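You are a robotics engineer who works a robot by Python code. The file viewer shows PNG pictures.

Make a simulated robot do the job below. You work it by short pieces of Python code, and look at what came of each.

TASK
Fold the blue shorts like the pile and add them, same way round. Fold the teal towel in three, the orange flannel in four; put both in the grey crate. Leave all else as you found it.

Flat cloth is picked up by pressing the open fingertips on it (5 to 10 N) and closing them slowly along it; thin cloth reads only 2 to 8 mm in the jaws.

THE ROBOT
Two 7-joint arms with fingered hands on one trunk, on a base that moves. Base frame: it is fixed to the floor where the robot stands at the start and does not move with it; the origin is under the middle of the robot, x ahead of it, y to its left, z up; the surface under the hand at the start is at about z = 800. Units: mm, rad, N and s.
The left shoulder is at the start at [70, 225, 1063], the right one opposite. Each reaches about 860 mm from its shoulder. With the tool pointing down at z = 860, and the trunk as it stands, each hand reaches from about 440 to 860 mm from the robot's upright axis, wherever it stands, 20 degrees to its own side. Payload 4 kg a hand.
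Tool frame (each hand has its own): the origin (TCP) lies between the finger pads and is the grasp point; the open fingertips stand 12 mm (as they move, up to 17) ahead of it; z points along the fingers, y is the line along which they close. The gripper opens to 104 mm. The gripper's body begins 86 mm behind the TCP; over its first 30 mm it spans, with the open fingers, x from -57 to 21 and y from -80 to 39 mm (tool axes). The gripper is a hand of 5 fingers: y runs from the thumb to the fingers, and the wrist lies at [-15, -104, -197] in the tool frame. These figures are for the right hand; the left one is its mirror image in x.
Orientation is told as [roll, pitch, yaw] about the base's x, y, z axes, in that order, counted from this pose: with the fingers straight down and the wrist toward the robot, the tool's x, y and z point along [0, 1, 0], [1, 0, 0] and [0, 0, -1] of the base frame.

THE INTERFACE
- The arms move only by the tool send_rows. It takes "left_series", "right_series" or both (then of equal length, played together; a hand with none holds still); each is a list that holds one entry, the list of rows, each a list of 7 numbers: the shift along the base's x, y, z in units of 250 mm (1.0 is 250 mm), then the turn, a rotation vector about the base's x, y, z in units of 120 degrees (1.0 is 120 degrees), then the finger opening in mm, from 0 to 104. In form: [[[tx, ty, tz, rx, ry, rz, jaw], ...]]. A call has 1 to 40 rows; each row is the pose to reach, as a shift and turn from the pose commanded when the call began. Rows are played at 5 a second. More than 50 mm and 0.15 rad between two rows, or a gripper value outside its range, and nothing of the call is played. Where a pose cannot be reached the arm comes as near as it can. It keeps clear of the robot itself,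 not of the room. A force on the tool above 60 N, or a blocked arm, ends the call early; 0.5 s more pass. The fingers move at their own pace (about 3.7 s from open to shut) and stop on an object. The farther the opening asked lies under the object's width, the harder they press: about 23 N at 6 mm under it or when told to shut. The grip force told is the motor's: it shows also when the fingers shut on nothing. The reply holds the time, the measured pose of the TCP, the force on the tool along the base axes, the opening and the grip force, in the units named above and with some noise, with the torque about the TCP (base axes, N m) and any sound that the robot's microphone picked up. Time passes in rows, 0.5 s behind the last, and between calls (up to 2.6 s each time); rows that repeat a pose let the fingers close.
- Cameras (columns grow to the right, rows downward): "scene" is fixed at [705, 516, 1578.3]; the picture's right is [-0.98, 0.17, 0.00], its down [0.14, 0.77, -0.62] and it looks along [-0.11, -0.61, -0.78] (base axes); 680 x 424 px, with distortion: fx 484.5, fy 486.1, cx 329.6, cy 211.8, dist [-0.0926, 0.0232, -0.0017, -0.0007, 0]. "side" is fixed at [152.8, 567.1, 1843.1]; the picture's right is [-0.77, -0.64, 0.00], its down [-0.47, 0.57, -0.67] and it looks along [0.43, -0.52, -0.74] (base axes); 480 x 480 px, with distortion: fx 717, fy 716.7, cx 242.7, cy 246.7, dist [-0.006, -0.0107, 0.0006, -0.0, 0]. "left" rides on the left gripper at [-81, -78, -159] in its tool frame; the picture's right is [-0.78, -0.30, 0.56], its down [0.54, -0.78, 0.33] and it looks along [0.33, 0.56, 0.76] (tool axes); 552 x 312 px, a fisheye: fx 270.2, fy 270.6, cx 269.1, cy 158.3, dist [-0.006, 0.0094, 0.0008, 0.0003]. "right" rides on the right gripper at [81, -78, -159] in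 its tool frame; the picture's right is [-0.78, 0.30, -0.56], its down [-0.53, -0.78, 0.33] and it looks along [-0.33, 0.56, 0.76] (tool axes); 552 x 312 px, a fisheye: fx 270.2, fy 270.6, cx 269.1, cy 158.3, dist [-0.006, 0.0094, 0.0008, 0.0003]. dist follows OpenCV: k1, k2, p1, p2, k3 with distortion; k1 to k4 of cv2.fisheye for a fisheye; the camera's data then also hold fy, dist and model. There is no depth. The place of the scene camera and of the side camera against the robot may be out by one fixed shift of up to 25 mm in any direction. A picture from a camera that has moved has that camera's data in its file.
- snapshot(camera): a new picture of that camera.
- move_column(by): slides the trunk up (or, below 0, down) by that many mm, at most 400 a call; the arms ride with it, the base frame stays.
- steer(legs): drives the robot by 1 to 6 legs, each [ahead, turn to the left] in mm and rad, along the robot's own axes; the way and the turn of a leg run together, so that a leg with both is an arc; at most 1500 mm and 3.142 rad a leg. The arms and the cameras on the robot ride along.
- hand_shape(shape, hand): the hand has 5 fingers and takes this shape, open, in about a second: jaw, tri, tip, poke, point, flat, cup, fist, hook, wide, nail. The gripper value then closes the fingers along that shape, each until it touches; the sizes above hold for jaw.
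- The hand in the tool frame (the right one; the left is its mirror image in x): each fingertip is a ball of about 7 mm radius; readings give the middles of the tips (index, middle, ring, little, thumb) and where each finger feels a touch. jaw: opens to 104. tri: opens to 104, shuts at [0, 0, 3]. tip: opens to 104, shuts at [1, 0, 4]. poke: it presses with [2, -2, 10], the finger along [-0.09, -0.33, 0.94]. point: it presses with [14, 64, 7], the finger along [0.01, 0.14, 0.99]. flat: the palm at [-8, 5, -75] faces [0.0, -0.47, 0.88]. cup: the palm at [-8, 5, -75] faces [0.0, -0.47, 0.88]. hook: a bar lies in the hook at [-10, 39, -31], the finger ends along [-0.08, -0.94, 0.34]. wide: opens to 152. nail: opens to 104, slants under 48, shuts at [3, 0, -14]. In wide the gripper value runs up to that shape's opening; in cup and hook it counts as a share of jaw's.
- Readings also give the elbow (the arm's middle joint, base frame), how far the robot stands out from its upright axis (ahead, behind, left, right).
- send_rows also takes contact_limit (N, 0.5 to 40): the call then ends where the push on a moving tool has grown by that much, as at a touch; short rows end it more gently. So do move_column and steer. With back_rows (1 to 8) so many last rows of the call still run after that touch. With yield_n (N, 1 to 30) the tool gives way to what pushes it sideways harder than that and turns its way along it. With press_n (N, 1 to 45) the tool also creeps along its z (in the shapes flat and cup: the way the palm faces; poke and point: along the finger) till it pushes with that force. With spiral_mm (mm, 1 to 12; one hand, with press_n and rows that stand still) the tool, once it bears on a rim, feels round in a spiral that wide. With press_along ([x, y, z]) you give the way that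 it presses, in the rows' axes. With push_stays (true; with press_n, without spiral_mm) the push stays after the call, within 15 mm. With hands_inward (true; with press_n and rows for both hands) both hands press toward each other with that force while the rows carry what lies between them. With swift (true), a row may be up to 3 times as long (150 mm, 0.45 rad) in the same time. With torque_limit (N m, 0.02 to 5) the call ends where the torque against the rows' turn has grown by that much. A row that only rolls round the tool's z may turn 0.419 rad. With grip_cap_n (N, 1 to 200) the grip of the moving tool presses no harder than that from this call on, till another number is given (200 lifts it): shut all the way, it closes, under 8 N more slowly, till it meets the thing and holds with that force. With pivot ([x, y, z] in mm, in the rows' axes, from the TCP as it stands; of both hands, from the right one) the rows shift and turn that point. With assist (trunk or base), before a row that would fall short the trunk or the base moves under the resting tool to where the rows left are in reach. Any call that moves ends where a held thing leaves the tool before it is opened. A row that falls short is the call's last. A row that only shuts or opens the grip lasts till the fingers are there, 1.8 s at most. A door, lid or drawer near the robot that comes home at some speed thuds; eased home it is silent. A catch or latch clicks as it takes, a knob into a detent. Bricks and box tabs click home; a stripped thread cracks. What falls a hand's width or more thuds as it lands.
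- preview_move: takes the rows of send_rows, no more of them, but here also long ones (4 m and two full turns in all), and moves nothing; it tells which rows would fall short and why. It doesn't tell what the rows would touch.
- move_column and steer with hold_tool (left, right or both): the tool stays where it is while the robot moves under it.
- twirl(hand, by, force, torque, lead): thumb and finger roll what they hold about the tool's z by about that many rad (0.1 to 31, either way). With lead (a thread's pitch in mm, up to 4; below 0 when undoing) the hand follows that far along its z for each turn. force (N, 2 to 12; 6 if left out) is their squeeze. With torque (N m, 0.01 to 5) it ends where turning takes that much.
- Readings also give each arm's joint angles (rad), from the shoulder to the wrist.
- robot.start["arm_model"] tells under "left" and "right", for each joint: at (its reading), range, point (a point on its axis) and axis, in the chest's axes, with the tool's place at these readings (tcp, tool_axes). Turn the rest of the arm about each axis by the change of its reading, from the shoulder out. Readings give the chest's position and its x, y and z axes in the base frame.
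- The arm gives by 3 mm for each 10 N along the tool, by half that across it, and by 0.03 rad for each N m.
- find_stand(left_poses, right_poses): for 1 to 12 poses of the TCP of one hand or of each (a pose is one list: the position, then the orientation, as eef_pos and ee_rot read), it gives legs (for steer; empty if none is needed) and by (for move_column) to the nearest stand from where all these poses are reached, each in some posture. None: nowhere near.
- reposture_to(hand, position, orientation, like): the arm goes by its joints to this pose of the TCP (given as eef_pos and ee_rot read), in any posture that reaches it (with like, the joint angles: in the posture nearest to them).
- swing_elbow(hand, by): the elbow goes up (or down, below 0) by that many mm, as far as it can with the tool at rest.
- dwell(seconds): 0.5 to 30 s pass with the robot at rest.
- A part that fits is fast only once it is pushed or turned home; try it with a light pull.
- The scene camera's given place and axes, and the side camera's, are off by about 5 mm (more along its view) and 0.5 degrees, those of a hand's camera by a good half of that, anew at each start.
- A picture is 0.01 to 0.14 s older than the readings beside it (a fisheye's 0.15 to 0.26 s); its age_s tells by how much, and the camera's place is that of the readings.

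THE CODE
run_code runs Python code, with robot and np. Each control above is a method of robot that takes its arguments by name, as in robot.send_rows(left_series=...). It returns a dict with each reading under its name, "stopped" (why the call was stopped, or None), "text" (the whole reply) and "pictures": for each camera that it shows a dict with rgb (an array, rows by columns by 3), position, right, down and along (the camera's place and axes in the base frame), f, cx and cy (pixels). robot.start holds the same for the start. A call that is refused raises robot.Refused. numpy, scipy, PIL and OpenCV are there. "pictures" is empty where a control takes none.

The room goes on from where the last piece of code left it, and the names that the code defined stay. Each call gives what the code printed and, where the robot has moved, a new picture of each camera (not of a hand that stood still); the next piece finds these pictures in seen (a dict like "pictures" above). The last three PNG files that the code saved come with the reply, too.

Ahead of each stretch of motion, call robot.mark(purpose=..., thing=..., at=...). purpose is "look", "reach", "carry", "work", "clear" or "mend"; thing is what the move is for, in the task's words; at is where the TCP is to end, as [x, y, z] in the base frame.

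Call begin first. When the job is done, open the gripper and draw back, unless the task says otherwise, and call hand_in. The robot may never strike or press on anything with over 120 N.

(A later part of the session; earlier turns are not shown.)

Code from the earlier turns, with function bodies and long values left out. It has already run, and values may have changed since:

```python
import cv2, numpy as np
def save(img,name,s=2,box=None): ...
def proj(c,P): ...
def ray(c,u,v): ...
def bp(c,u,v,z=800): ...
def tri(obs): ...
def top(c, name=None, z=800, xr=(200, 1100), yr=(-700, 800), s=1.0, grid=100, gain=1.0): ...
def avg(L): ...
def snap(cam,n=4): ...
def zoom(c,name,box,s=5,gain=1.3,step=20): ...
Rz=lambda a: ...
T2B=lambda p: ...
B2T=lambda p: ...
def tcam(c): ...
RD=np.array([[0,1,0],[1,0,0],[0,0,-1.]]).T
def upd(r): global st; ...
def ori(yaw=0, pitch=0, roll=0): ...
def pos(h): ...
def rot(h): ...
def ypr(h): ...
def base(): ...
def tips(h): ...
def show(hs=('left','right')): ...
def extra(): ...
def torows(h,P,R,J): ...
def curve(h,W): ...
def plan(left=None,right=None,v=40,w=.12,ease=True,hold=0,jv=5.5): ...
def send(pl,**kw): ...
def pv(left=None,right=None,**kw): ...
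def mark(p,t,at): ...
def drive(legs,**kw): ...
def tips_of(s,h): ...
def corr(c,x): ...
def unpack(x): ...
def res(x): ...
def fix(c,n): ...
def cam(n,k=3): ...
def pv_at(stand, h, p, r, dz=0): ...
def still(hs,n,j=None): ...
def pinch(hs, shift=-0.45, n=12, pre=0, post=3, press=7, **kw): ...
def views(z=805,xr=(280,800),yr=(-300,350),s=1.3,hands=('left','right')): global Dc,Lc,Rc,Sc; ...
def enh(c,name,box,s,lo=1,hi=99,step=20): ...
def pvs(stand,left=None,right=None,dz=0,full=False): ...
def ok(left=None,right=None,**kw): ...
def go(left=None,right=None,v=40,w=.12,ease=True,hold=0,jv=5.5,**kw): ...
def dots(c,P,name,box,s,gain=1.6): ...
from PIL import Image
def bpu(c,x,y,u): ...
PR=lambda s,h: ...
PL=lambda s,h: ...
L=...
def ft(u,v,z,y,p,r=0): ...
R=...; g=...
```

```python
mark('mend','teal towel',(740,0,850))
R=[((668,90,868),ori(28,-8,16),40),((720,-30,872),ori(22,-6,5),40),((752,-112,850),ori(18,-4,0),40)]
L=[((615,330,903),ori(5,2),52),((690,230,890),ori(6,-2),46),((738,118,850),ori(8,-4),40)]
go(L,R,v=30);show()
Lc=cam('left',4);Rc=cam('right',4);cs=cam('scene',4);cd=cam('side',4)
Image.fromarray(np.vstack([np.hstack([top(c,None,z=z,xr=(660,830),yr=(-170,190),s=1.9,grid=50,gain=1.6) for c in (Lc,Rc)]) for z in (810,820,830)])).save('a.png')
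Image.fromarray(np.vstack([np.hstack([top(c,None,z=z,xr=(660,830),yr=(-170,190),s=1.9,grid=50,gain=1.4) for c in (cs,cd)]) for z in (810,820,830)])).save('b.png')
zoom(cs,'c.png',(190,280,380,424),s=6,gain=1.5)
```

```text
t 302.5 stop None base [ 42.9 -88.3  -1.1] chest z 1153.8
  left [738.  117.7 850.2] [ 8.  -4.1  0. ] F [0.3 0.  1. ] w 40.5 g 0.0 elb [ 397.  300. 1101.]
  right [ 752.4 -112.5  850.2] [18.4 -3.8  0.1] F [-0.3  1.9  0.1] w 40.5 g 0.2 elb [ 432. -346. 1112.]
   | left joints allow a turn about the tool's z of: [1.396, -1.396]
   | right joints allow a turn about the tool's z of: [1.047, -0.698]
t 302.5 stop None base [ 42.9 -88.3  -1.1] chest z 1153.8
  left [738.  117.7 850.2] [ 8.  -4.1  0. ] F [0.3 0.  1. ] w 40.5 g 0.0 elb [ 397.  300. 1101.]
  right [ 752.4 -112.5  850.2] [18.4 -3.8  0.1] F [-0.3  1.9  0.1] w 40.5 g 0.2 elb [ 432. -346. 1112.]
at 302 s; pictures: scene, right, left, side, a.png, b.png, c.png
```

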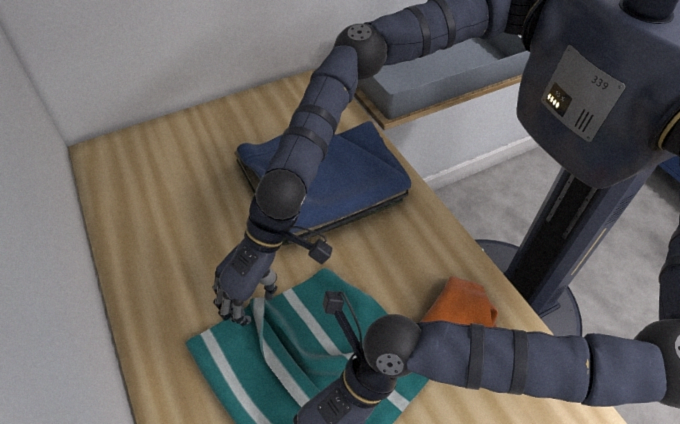

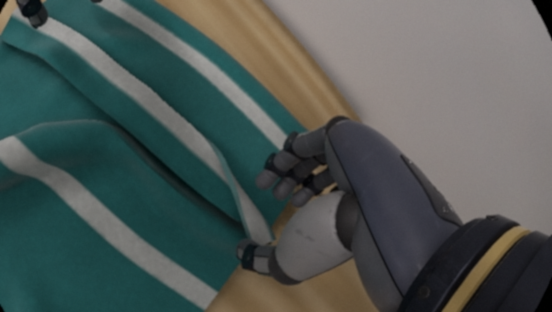

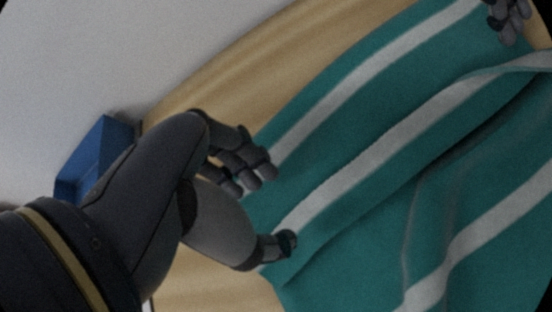

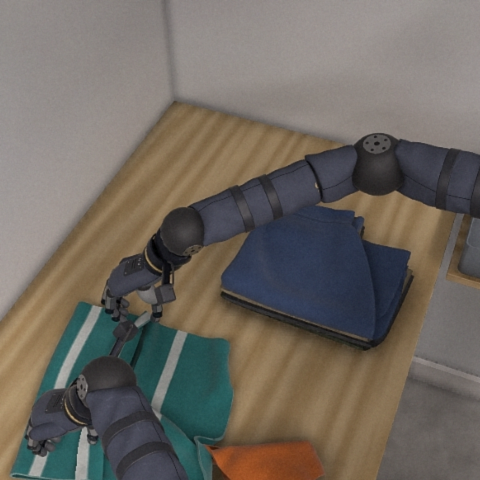

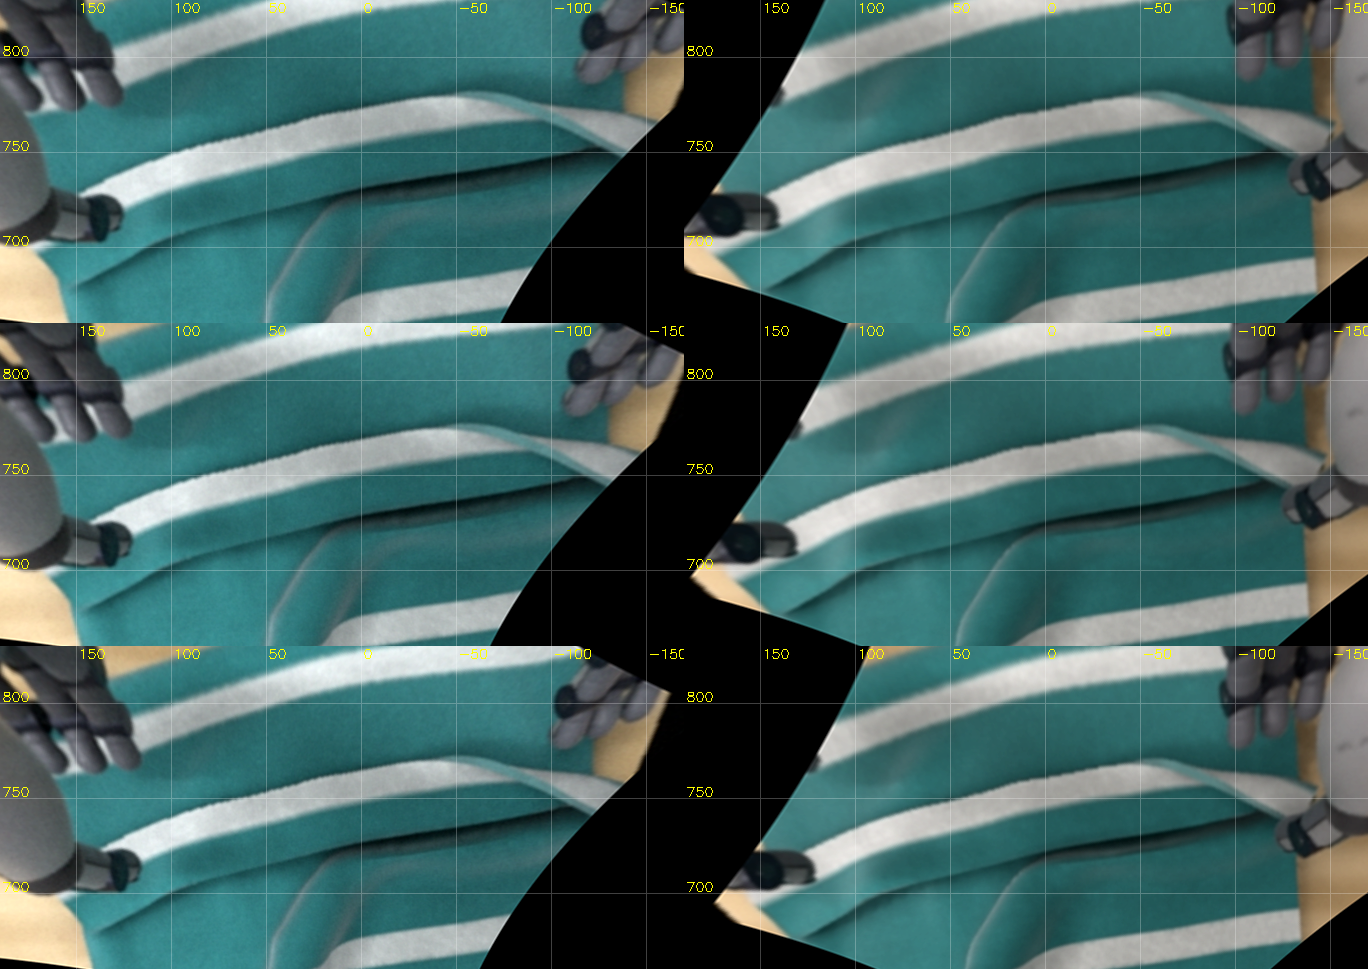

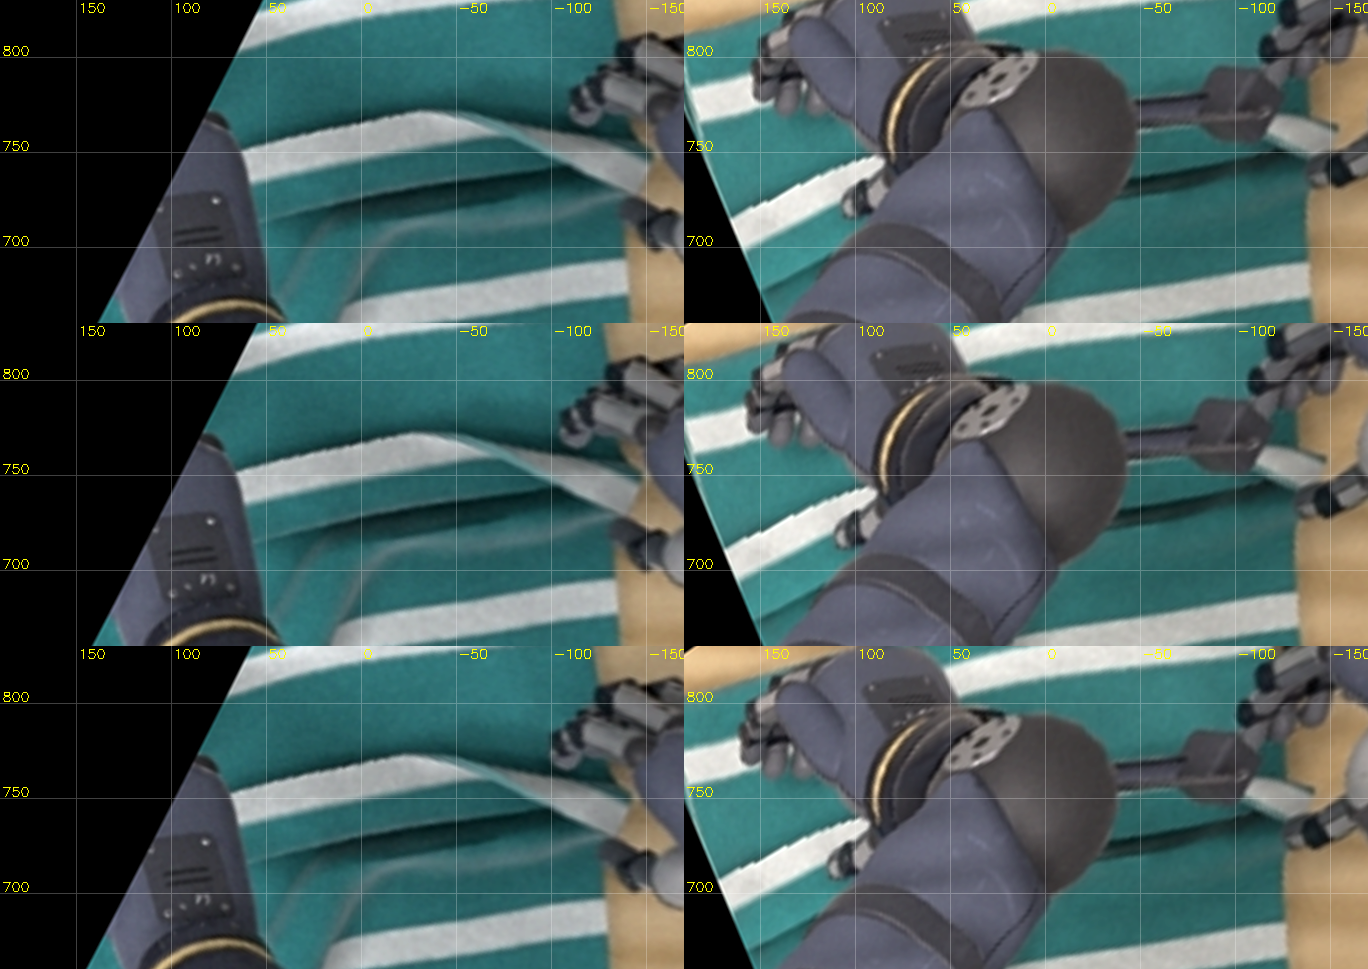

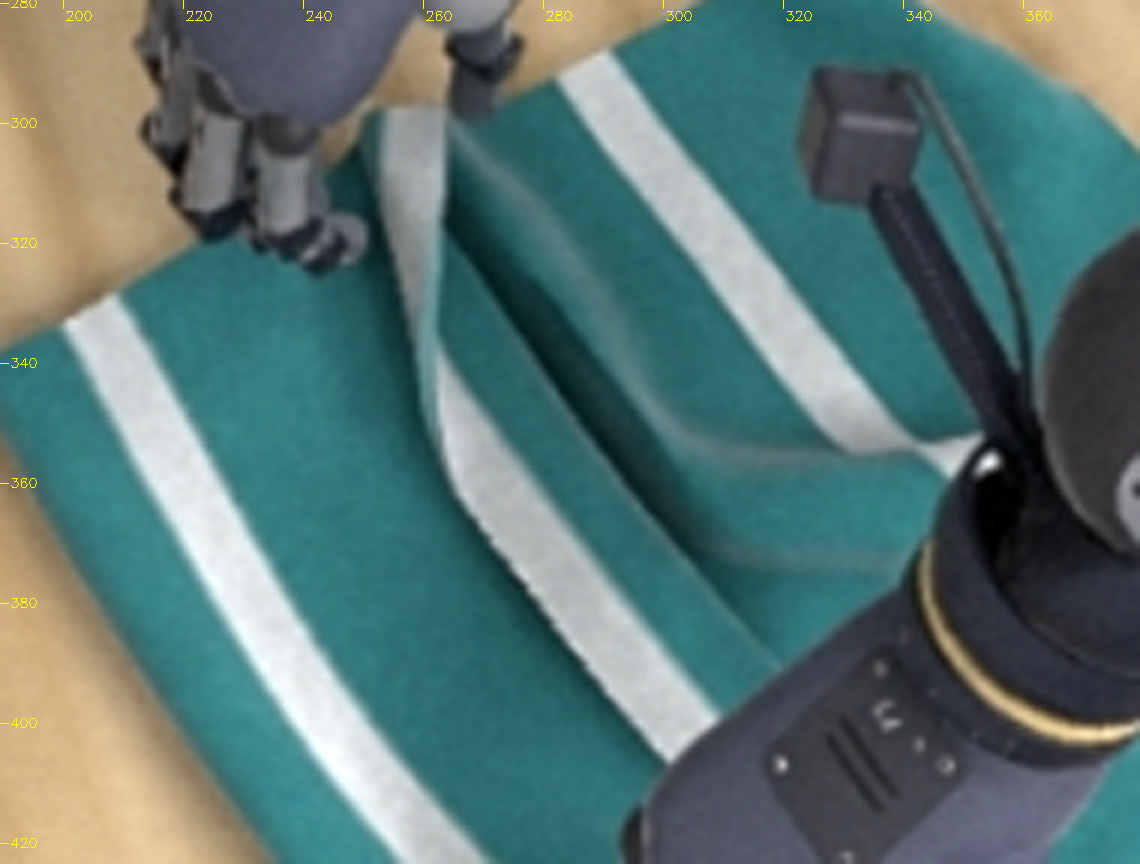

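```python
def idx(h,p,y,pt=-14,w=44):
    o=ori(y,pt);M=o.as_matrix()@RD
    return (np.array(p,float)-M@np.array([6 if h=='right' else -6,w/2+7,4]),o,w)
L=[idx('left',p,-10) for p in [(764,92,840),(762,88,819.5),(738,81,820),(722,76,826),(706,72,837),(672,62,836)]]
R=[idx('right',p,33) for p in [(792,-48,840),(790,-40,819.5),(766,-43,820),(750,-45,826),(734,-47,837),(700,-51,836)]]
mark('mend','teal towel',(660,0,847))
go(L,R,v=10);show()
views(z=815,xr=(560,920),yr=(-200,240),s=1.55)
```

```text
NOT OK: right hand would fall short: row 5, 6, 7, 8, 9, 10 (row 5: the arm is stretched; short by 9.0 mm and 0.07 rad; another posture of the arm reaches the last pose; with assist the robot looks for a place from which the rows are in reach)
Traceback (most recent call last):
  File "code109", line 7, in <module>
    go(L,R,v=10);show()
    ~~^^^^^^^^^^
  File "code43", line 8, in go
    if not ok(left,right,v=v,w=w,ease=ease,hold=hold,jv=jv): raise RuntimeError('out of reach')
                                                             ^^^^^^^^^^^^^^^^^^^^^^^^^^^^^^^^^^
RuntimeError: out of reach
at 302 s; pictures: scene, side
```

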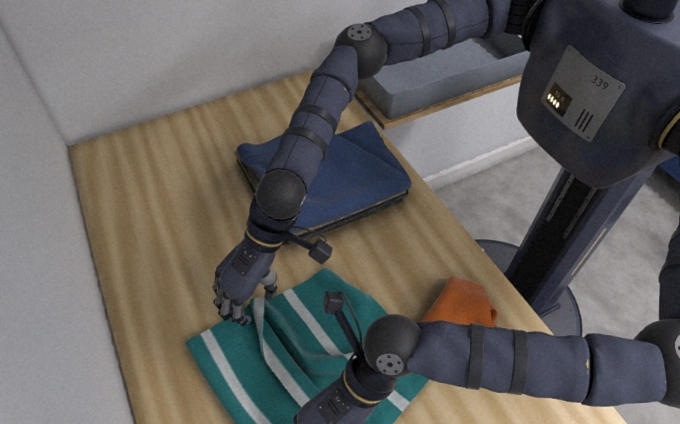

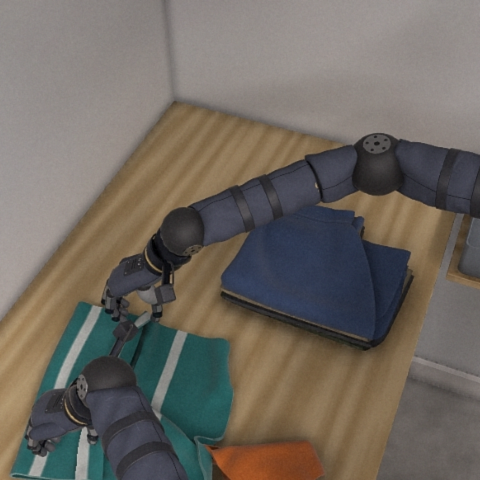

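```python
for y,pt,w in ((24,-11,50),(20,-9,54),(16,-7,56)):
    R=[idx('right',p,y,pt,w) for p in [(790,-55,840),(788,-48,819.5),(766,-50,820),(750,-52,826),(735,-54,837),(700,-57,836)]]
    g=ok(L,R,v=10);print(y,pt,g)
    if g: break
if g:
    go(L,R,v=10);show()
    views(z=815,xr=(560,920),yr=(-200,240),s=1.55)
```

```text
NOT OK: right hand would fall short: row 6, 7, 8 (row 6: the arm is stretched; short by 3.0 mm and 0.0 rad; another posture of the arm reaches the last pose; with assist the robot looks for a place from which the rows are in reach)
24 -11 False
20 -9 True
t 306.6 stop None base [ 42.9 -88.3  -1.1] chest z 1153.4
  left [646.3  73.3 847. ] [-10.2 -13.8  -0.2] F [ 0.7 -0.  -0.1] w 42.9 g 0.0 elb [ 384.  323. 1101.]
  right [671.1 -73.7 846. ] [19.6 -9.2 -0.1] F [-0.2 -0.3 -0.9] w 52.8 g 0.0 elb [ 431. -360. 1113.]
   | left joints allow a turn about the tool's z of: [1.745, -2.094]
   | right joints allow a turn about the tool's z of: [1.396, -1.222]
t 306.6 stop None base [ 42.9 -88.3  -1.1] chest z 1153.4
  left [646.3  73.3 847. ] [-10.2 -13.8  -0.2] F [ 0.7 -0.  -0.1] w 42.9 g 0.0 elb [ 384.  323. 1101.]
  right [671.1 -73.7 846. ] [19.6 -9.2 -0.1] F [-0.2 -0.3 -0.9] w 52.8 g 0.0 elb [ 431. -360. 1113.]
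at 307 s; pictures: scene, right, left, side, a.png, b.png
```

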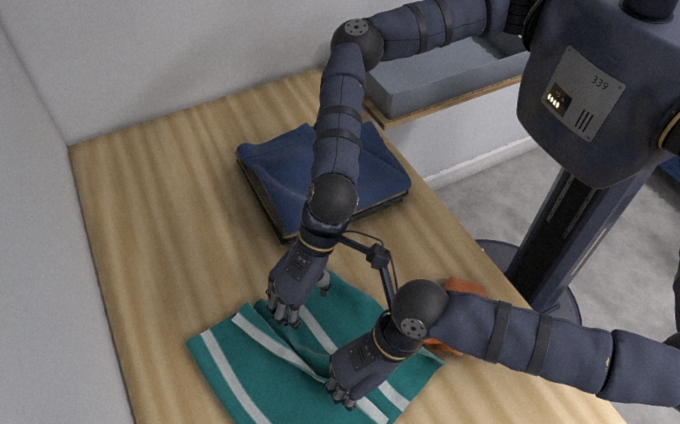

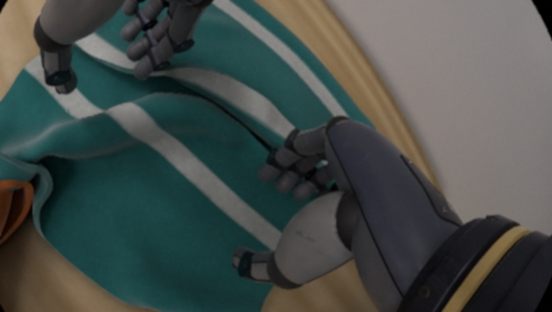

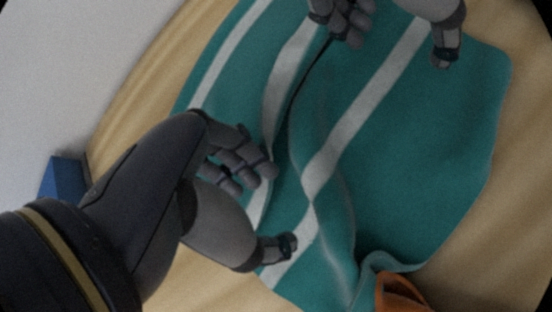

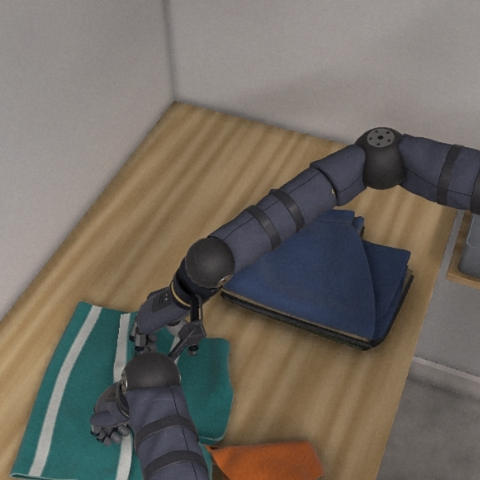

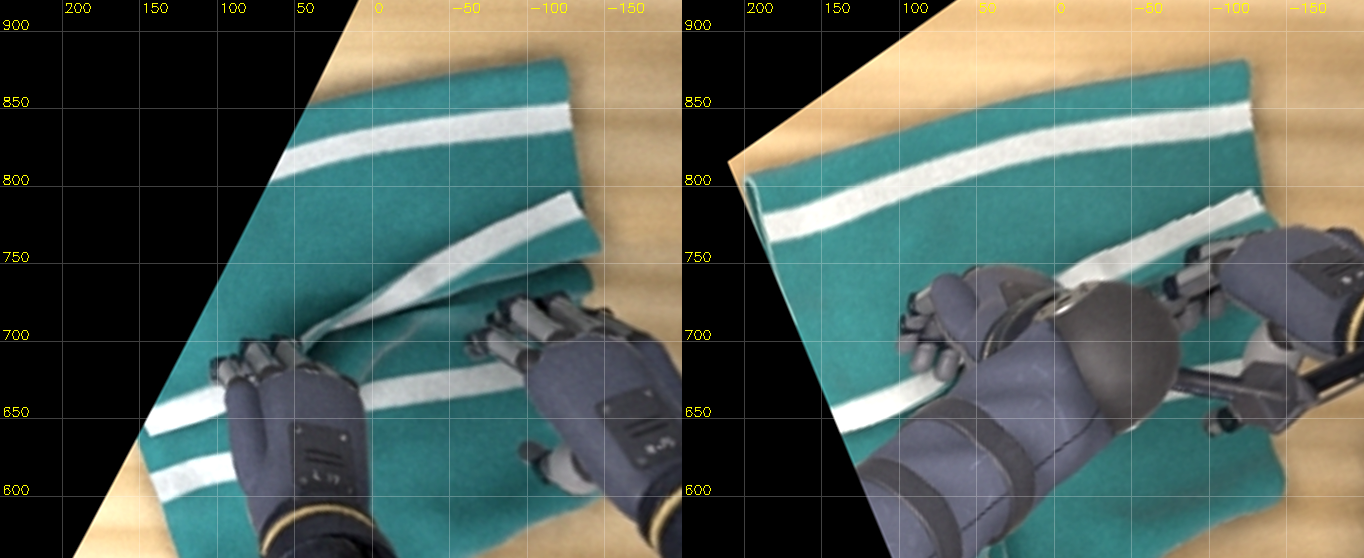

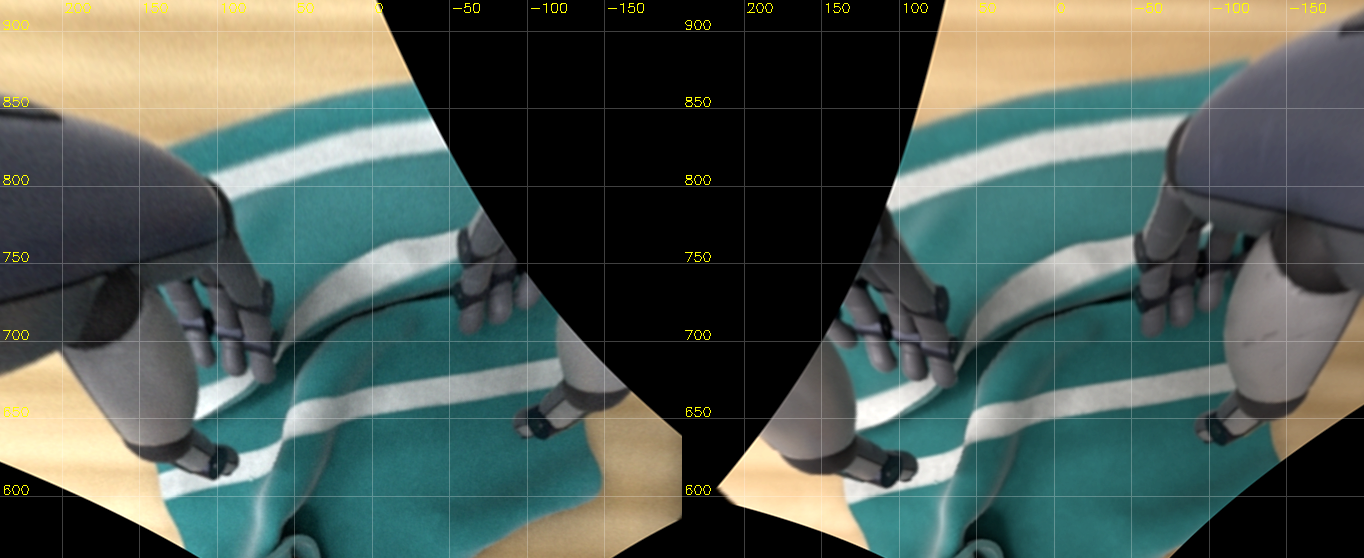

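```python
def idx(h,p,y,pt=-14,w=44,r=0):
    o=ori(y,pt,r);M=o.as_matrix()@RD
    return (np.array(p,float)-M@np.array([6 if h=='right' else -6,w/2+7,4]),o,w)
Rp=[((725,-35,868),66),((772,2,850),80),((774,4,822),80),((746,-4,822),80),((747,-45,823),80),((747,-78,828),80),((728,-88,834),80),((698,-94,832),80)]
R=[idx('right',p,15,-4,w,6) for p,w in Rp]
L=[((u,v,z),ori(y,p),w) for u,v,z,y,p,w in [(640,95,872,-8,-10,46),(600,140,895,0,-4,50),(565,140,900,6,0,54),(545,130,895,10,0,56),(535,120,890,12,0,56),(530,112,885,14,0,56),(528,106,882,15,0,56),(527,102,880,15,0,56)]]
mark('mend','teal towel',(660,-110,838))
go(L,R,v=14);show()
views(z=812,xr=(470,920),yr=(-200,240),s=1.55)
```

```text
t 311.7 stop None base [ 42.9 -88.3  -1.1] chest z 1155.2
  left [526.9 102.1 880.6] [15.1 -0.1  0.1] F [ 0.2  0.8 -0.4] w 54.3 g 0.1 elb [ 329.  385. 1104.]
  right [ 654.3 -112.3  838.1] [15.3 -3.8  5.9] F [ 0.4  0.9 -1. ] w 81.2 g 0.0 elb [ 411. -426. 1103.]
   | left joints allow a turn about the tool's z of: [4.363, -1.396]
   | right joints allow a turn about the tool's z of: [1.92, -1.571]
t 311.7 stop None base [ 42.9 -88.3  -1.1] chest z 1155.2
  left [526.9 102.1 880.6] [15.1 -0.1  0.1] F [ 0.2  0.8 -0.4] w 54.3 g 0.1 elb [ 329.  385. 1104.]
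  right [ 654.3 -112.3  838.1] [15.3 -3.8  5.9] F [ 0.4  0.9 -1. ] w 81.2 g 0.0 elb [ 411. -426. 1103.]
at 312 s; pictures: scene, right, left, side, a.png, b.png
```

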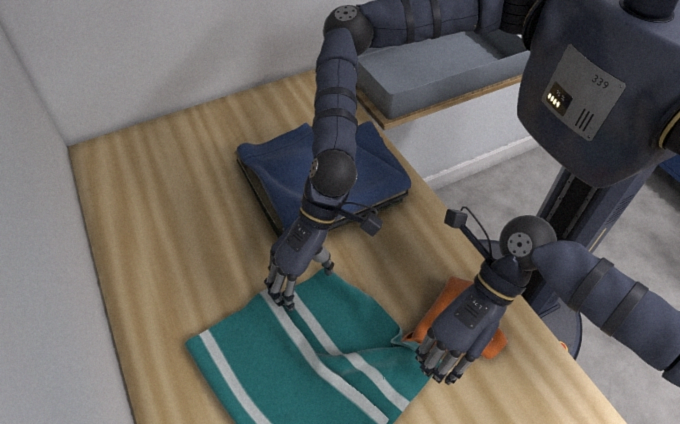

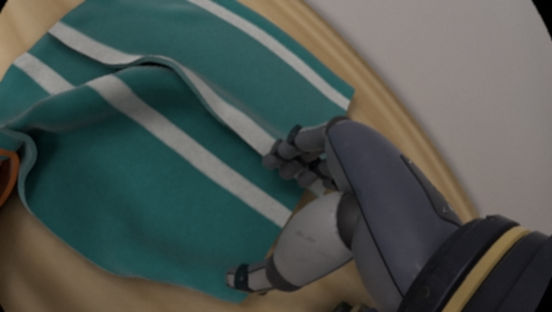

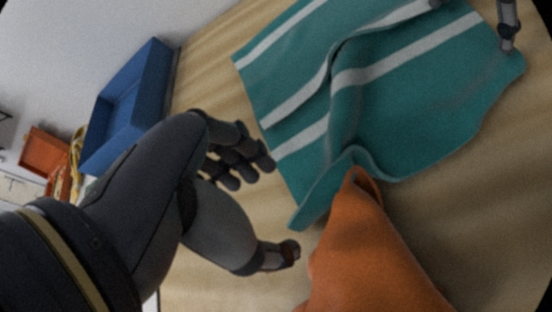

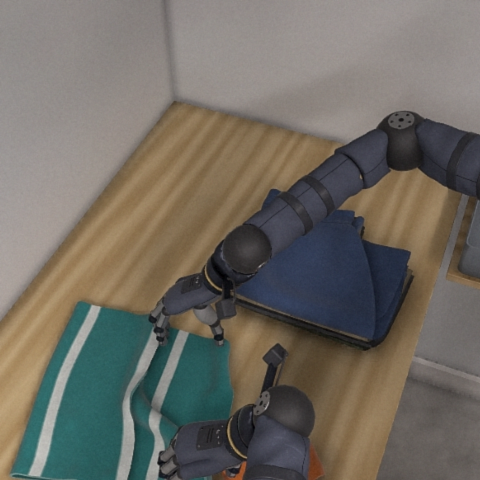

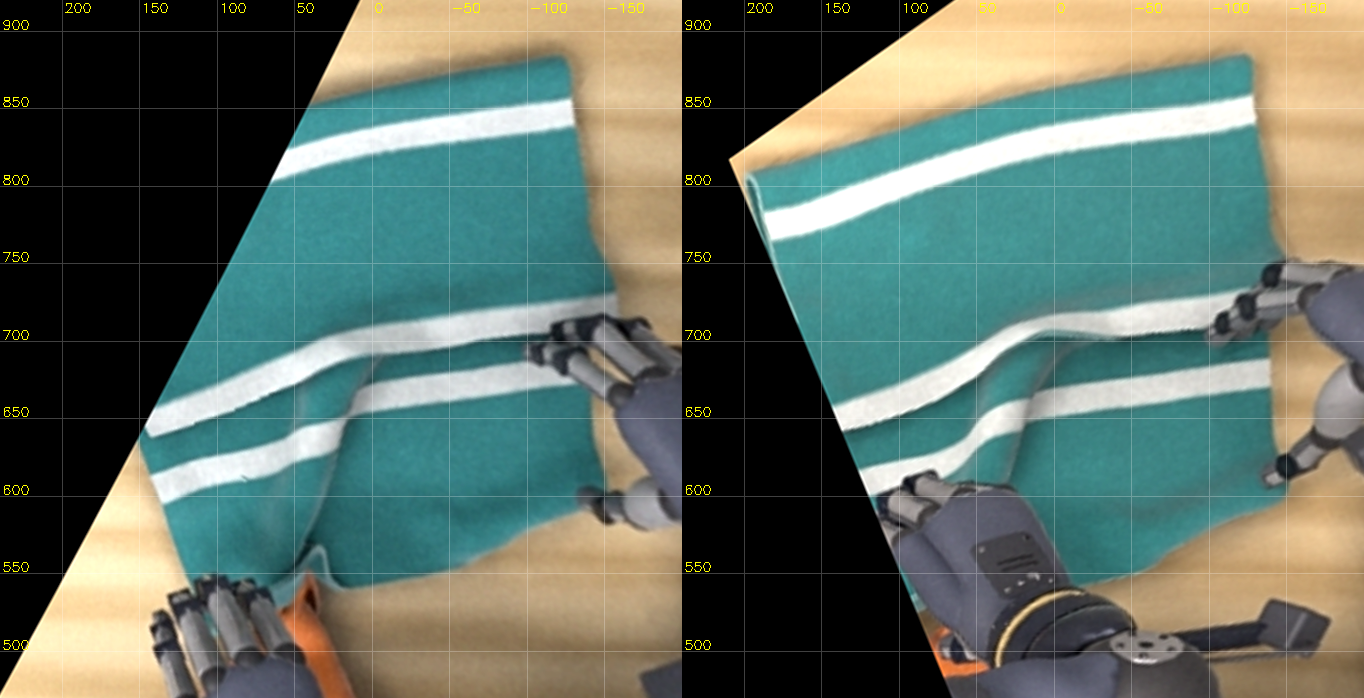

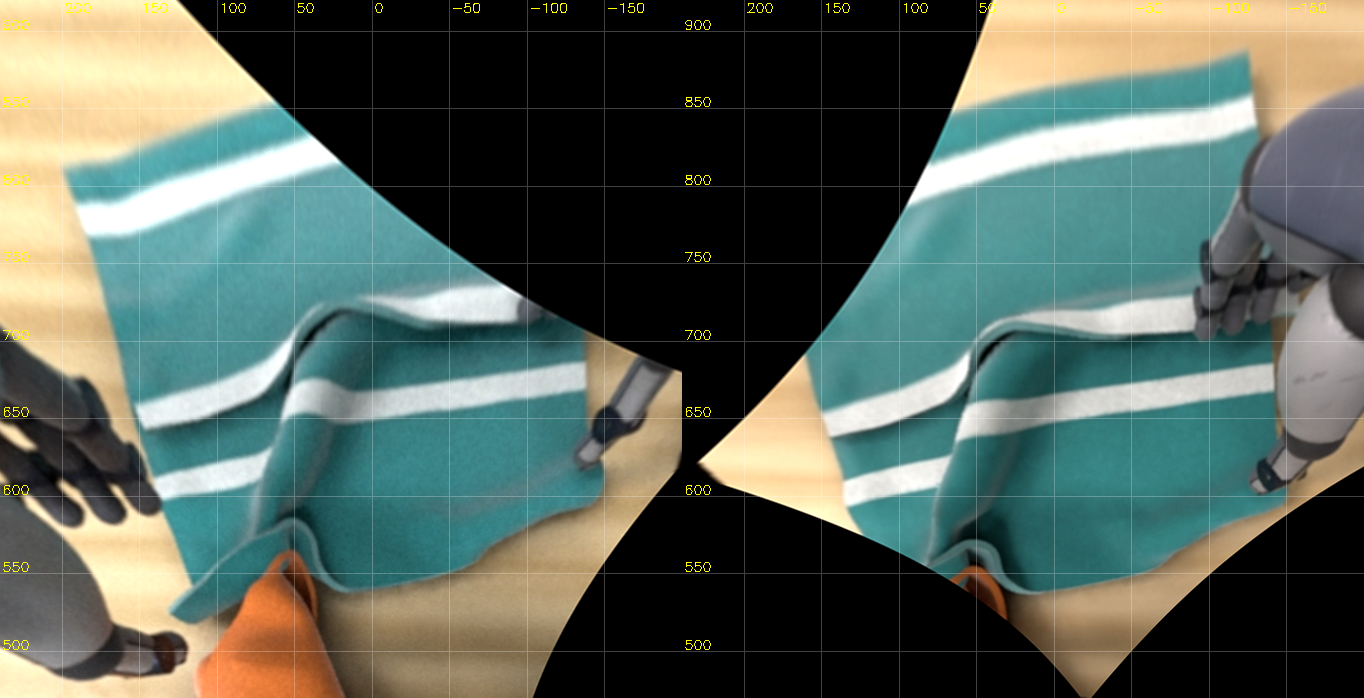

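```python
Lc=cam('left',4);Rc=cam('right',4);cs=cam('scene',4);cd=cam('side',4)
zoom(Lc,'a.png',(240,100,460,312),s=4.5,gain=1.6,step=20)
zoom(Rc,'b.png',(0,100,300,312),s=4,gain=1.6,step=20)
for S in ((120,-90,-1),(120,-85,6),(100,-85,6)):
    pvs(S,left=[((515,95,825),ori(15,10)),((600,120,920),ori(12,5)),((700,148,920),ori(10,-5)),((778,168,830),ori(10,-12))],right=[((610,-128,815),ori(18,0)),((670,-128,920),ori(16,0)),((760,-118,910),ori(14,-5)),((828,-108,830),ori(14,-12))])
```

```text
(120, -90, -1) 0 every row is in reach
(120, -85, 6) 0 every row is in reach
(100, -85, 6) 0 every row is in reach
at 312 s; pictures: scene, side, a.png, b.png
```

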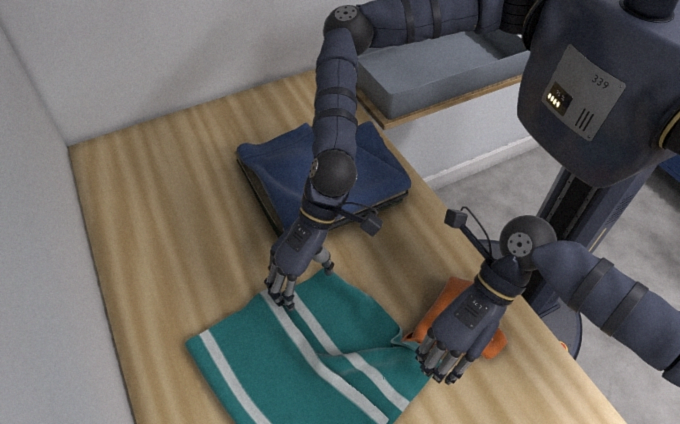

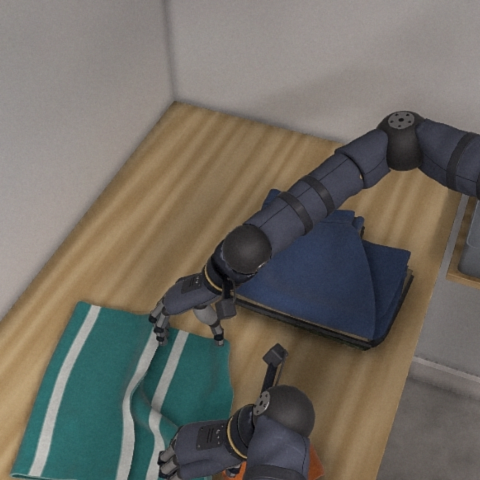

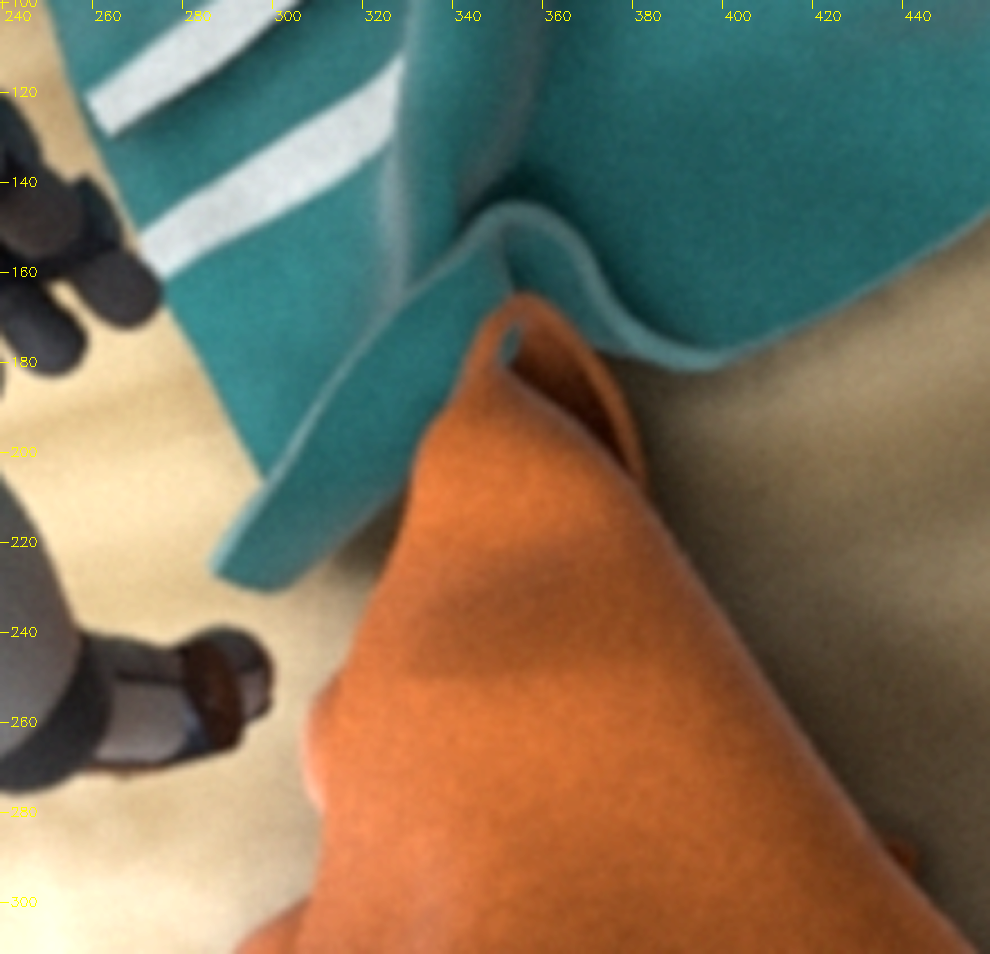

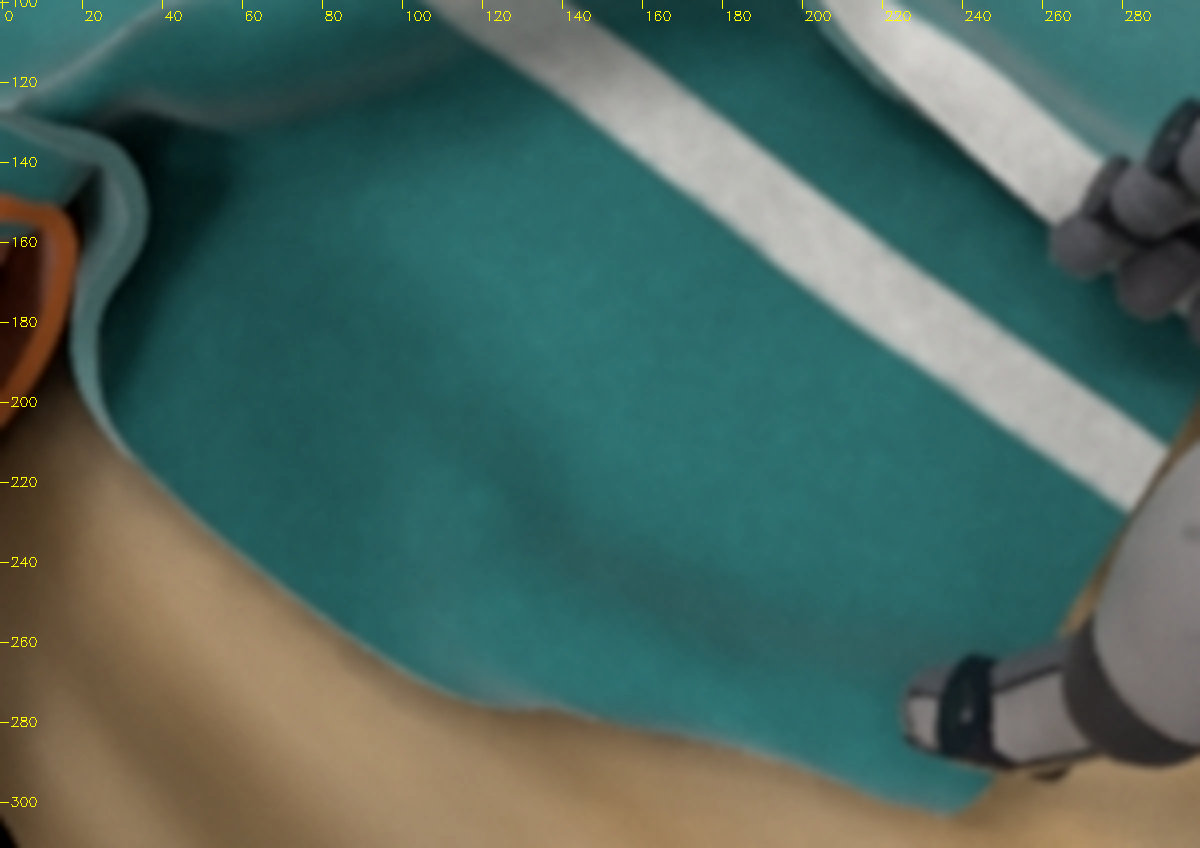

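```python
print('A',tri([(Lc,287,226),(cs,443,363)]))
for px in ((300,205),(310,190),(325,168),(330,210),(325,228),(308,262)):
    print(px,[bp(Lc,*px,z).round(0).tolist() for z in (825,835,845)])
print('button',tri([(Lc,353,176),(cs,410,341)]))
Image.fromarray(np.hstack([top(c,None,z=805,xr=(520,680),yr=(-190,-10),s=3.5,grid=20,gain=1.7) for c in (Rc,cs)])).save('a.png')
mark('reach','teal towel',(600,-120,838))
drive([[62,np.radians(7)]],hold_tool='both')
```

```text
A (array([520.23634847, 114.77769781, 838.83567477]), [1.2733717440140966, 1.273371744014097])
(300, 205) [[539.0, 107.0, 825.0], [536.0, 103.0, 835.0], [533.0, 98.0, 845.0]]
(310, 190) [[550.0, 95.0, 825.0], [547.0, 91.0, 835.0], [543.0, 87.0, 845.0]]
(325, 168) [[566.0, 77.0, 825.0], [562.0, 74.0, 835.0], [558.0, 71.0, 845.0]]
(330, 210) [[527.0, 80.0, 825.0], [525.0, 76.0, 835.0], [522.0, 73.0, 845.0]]
(325, 228) [[513.0, 87.0, 825.0], [511.0, 83.0, 835.0], [509.0, 79.0, 845.0]]
(308, 262) [[487.0, 107.0, 825.0], [486.0, 102.0, 835.0], [485.0, 97.0, 845.0]]
button (array([546.86413284,  53.43766027, 832.37931643]), [2.098596281091763, 2.098596281091759])
t 314.0 stop None base [100.6 -79.6   5.7] chest z 1153.7
  left [526.4 101.  879.8] [15.1 -0.3  0.4] F [ 0.1  0.5 -0.1] w 54.3 g 0.1 elb [ 363.  392. 1093.]
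  right [ 654.1 -113.   837.8] [14.9 -3.8  5.8] F [-1.1  1.8 -1.5] w 81.2 g 0.0 elb [ 480. -458. 1106.]
at 314 s; pictures: scene, side, a.png
```

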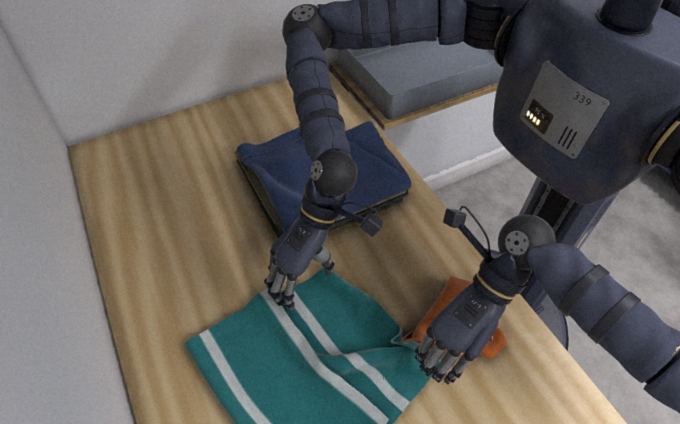

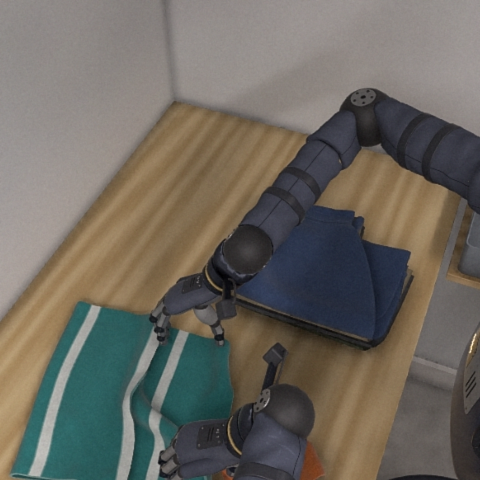

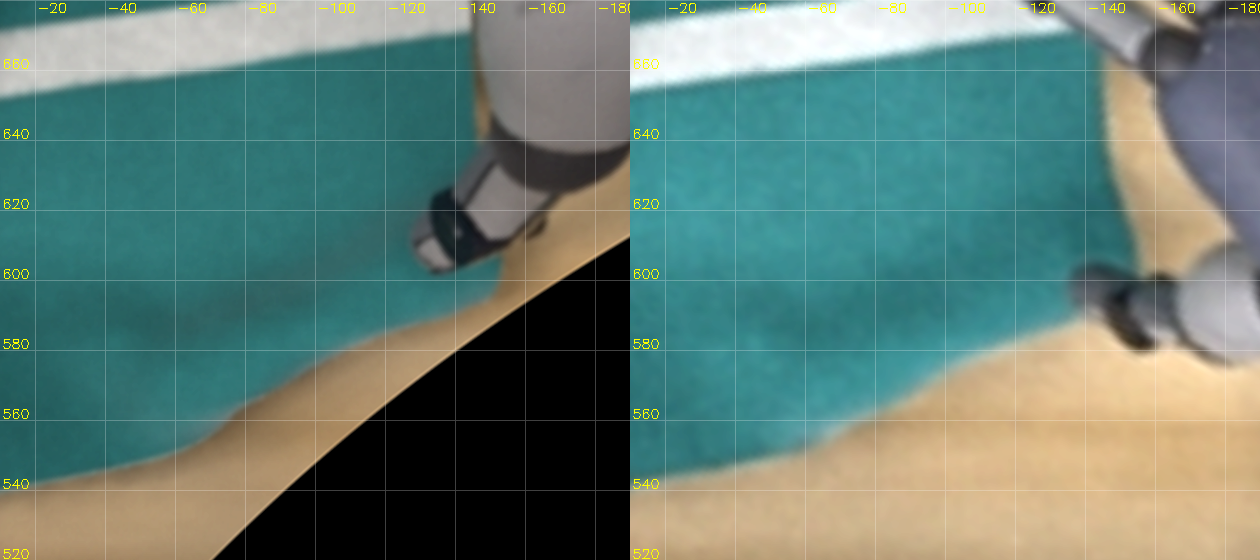

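```python
def fing(F,y,pt,w,r=0):
    o=ori(y,pt,r);M=o.as_matrix()@RD
    return (np.array(F,float)-M@np.array([0,w/2+7,4]),o,w)
FB=np.array([611.7,-116.7,815.])
R=[fing((660,-110,850),16,0,58,3),fing((620,-116,845),18,9,34),fing(FB+[0,0,14],18,12,28),fing(FB,18,12,28)]
L=[((529,102,875),ori(19,0),40),((531,103,865),ori(24,0),26),((531,103,845),ori(25,0),24),((531,103,828),ori(25,0),24)]
mark('reach','teal towel',(560,-10,820))
go(L,R,v=14);show();extra();print(tips('right').round(0).tolist())
Lc=cam('left');Rc=cam('right')
Image.fromarray(np.hstack([zoom(Lc,None,(200,120,380,300),s=4,gain=1.8,step=20),zoom(Rc,None,(170,120,350,300),s=4,gain=1.8,step=20)])).save('a.png')
```

```text
t 317.2 stop None base [100.7 -79.5   5.7] chest z 1153.7
  left [530.5 102.6 828.2] [24.9 -0.2 -0.1] F [0.4 0.1 0.8] w 24.2 g 0.1 elb [ 369.  376. 1059.]
  right [ 590.8 -123.   816.7] [17.8 12.   0.1] F [ 0.9 -0.9  4.8] w 27.1 g 0.1 elb [ 457. -482. 1069.]
   | right_touch: [-, -, -, -, [3.3, -24.1, 12.2]]
   | left joints allow a turn about the tool's z of: [1.396, -1.222]
   | right joints allow a turn about the tool's z of: [1.571, -1.222]
t 317.2 stop None base [100.7 -79.5   5.7] chest z 1153.7
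  left [530.5 102.6 828.2] [24.9 -0.2 -0.1] F [0.4 0.1 0.8] w 24.2 g 0.1 elb [ 369.  376. 1059.]
  right [ 590.8 -123.   816.7] [17.8 12.   0.1] F [ 0.9 -0.9  4.8] w 27.1 g 0.1 elb [ 457. -482. 1069.]
   | right_touch: [-, -, -, -, [3.3, -24.1, 12.2]]
   | left joints allow a turn about the tool's z of: [1.396, -1.222]
   | right joints allow a turn about the tool's z of: [1.571, -1.222]
[[609.0, -111.0, 817.0], [614.0, -127.0, 816.0], [620.0, -143.0, 820.0], [624.0, -157.0, 834.0], [571.0, -130.0, 809.0]]
at 317 s; pictures: scene, right, left, side, a.png
```

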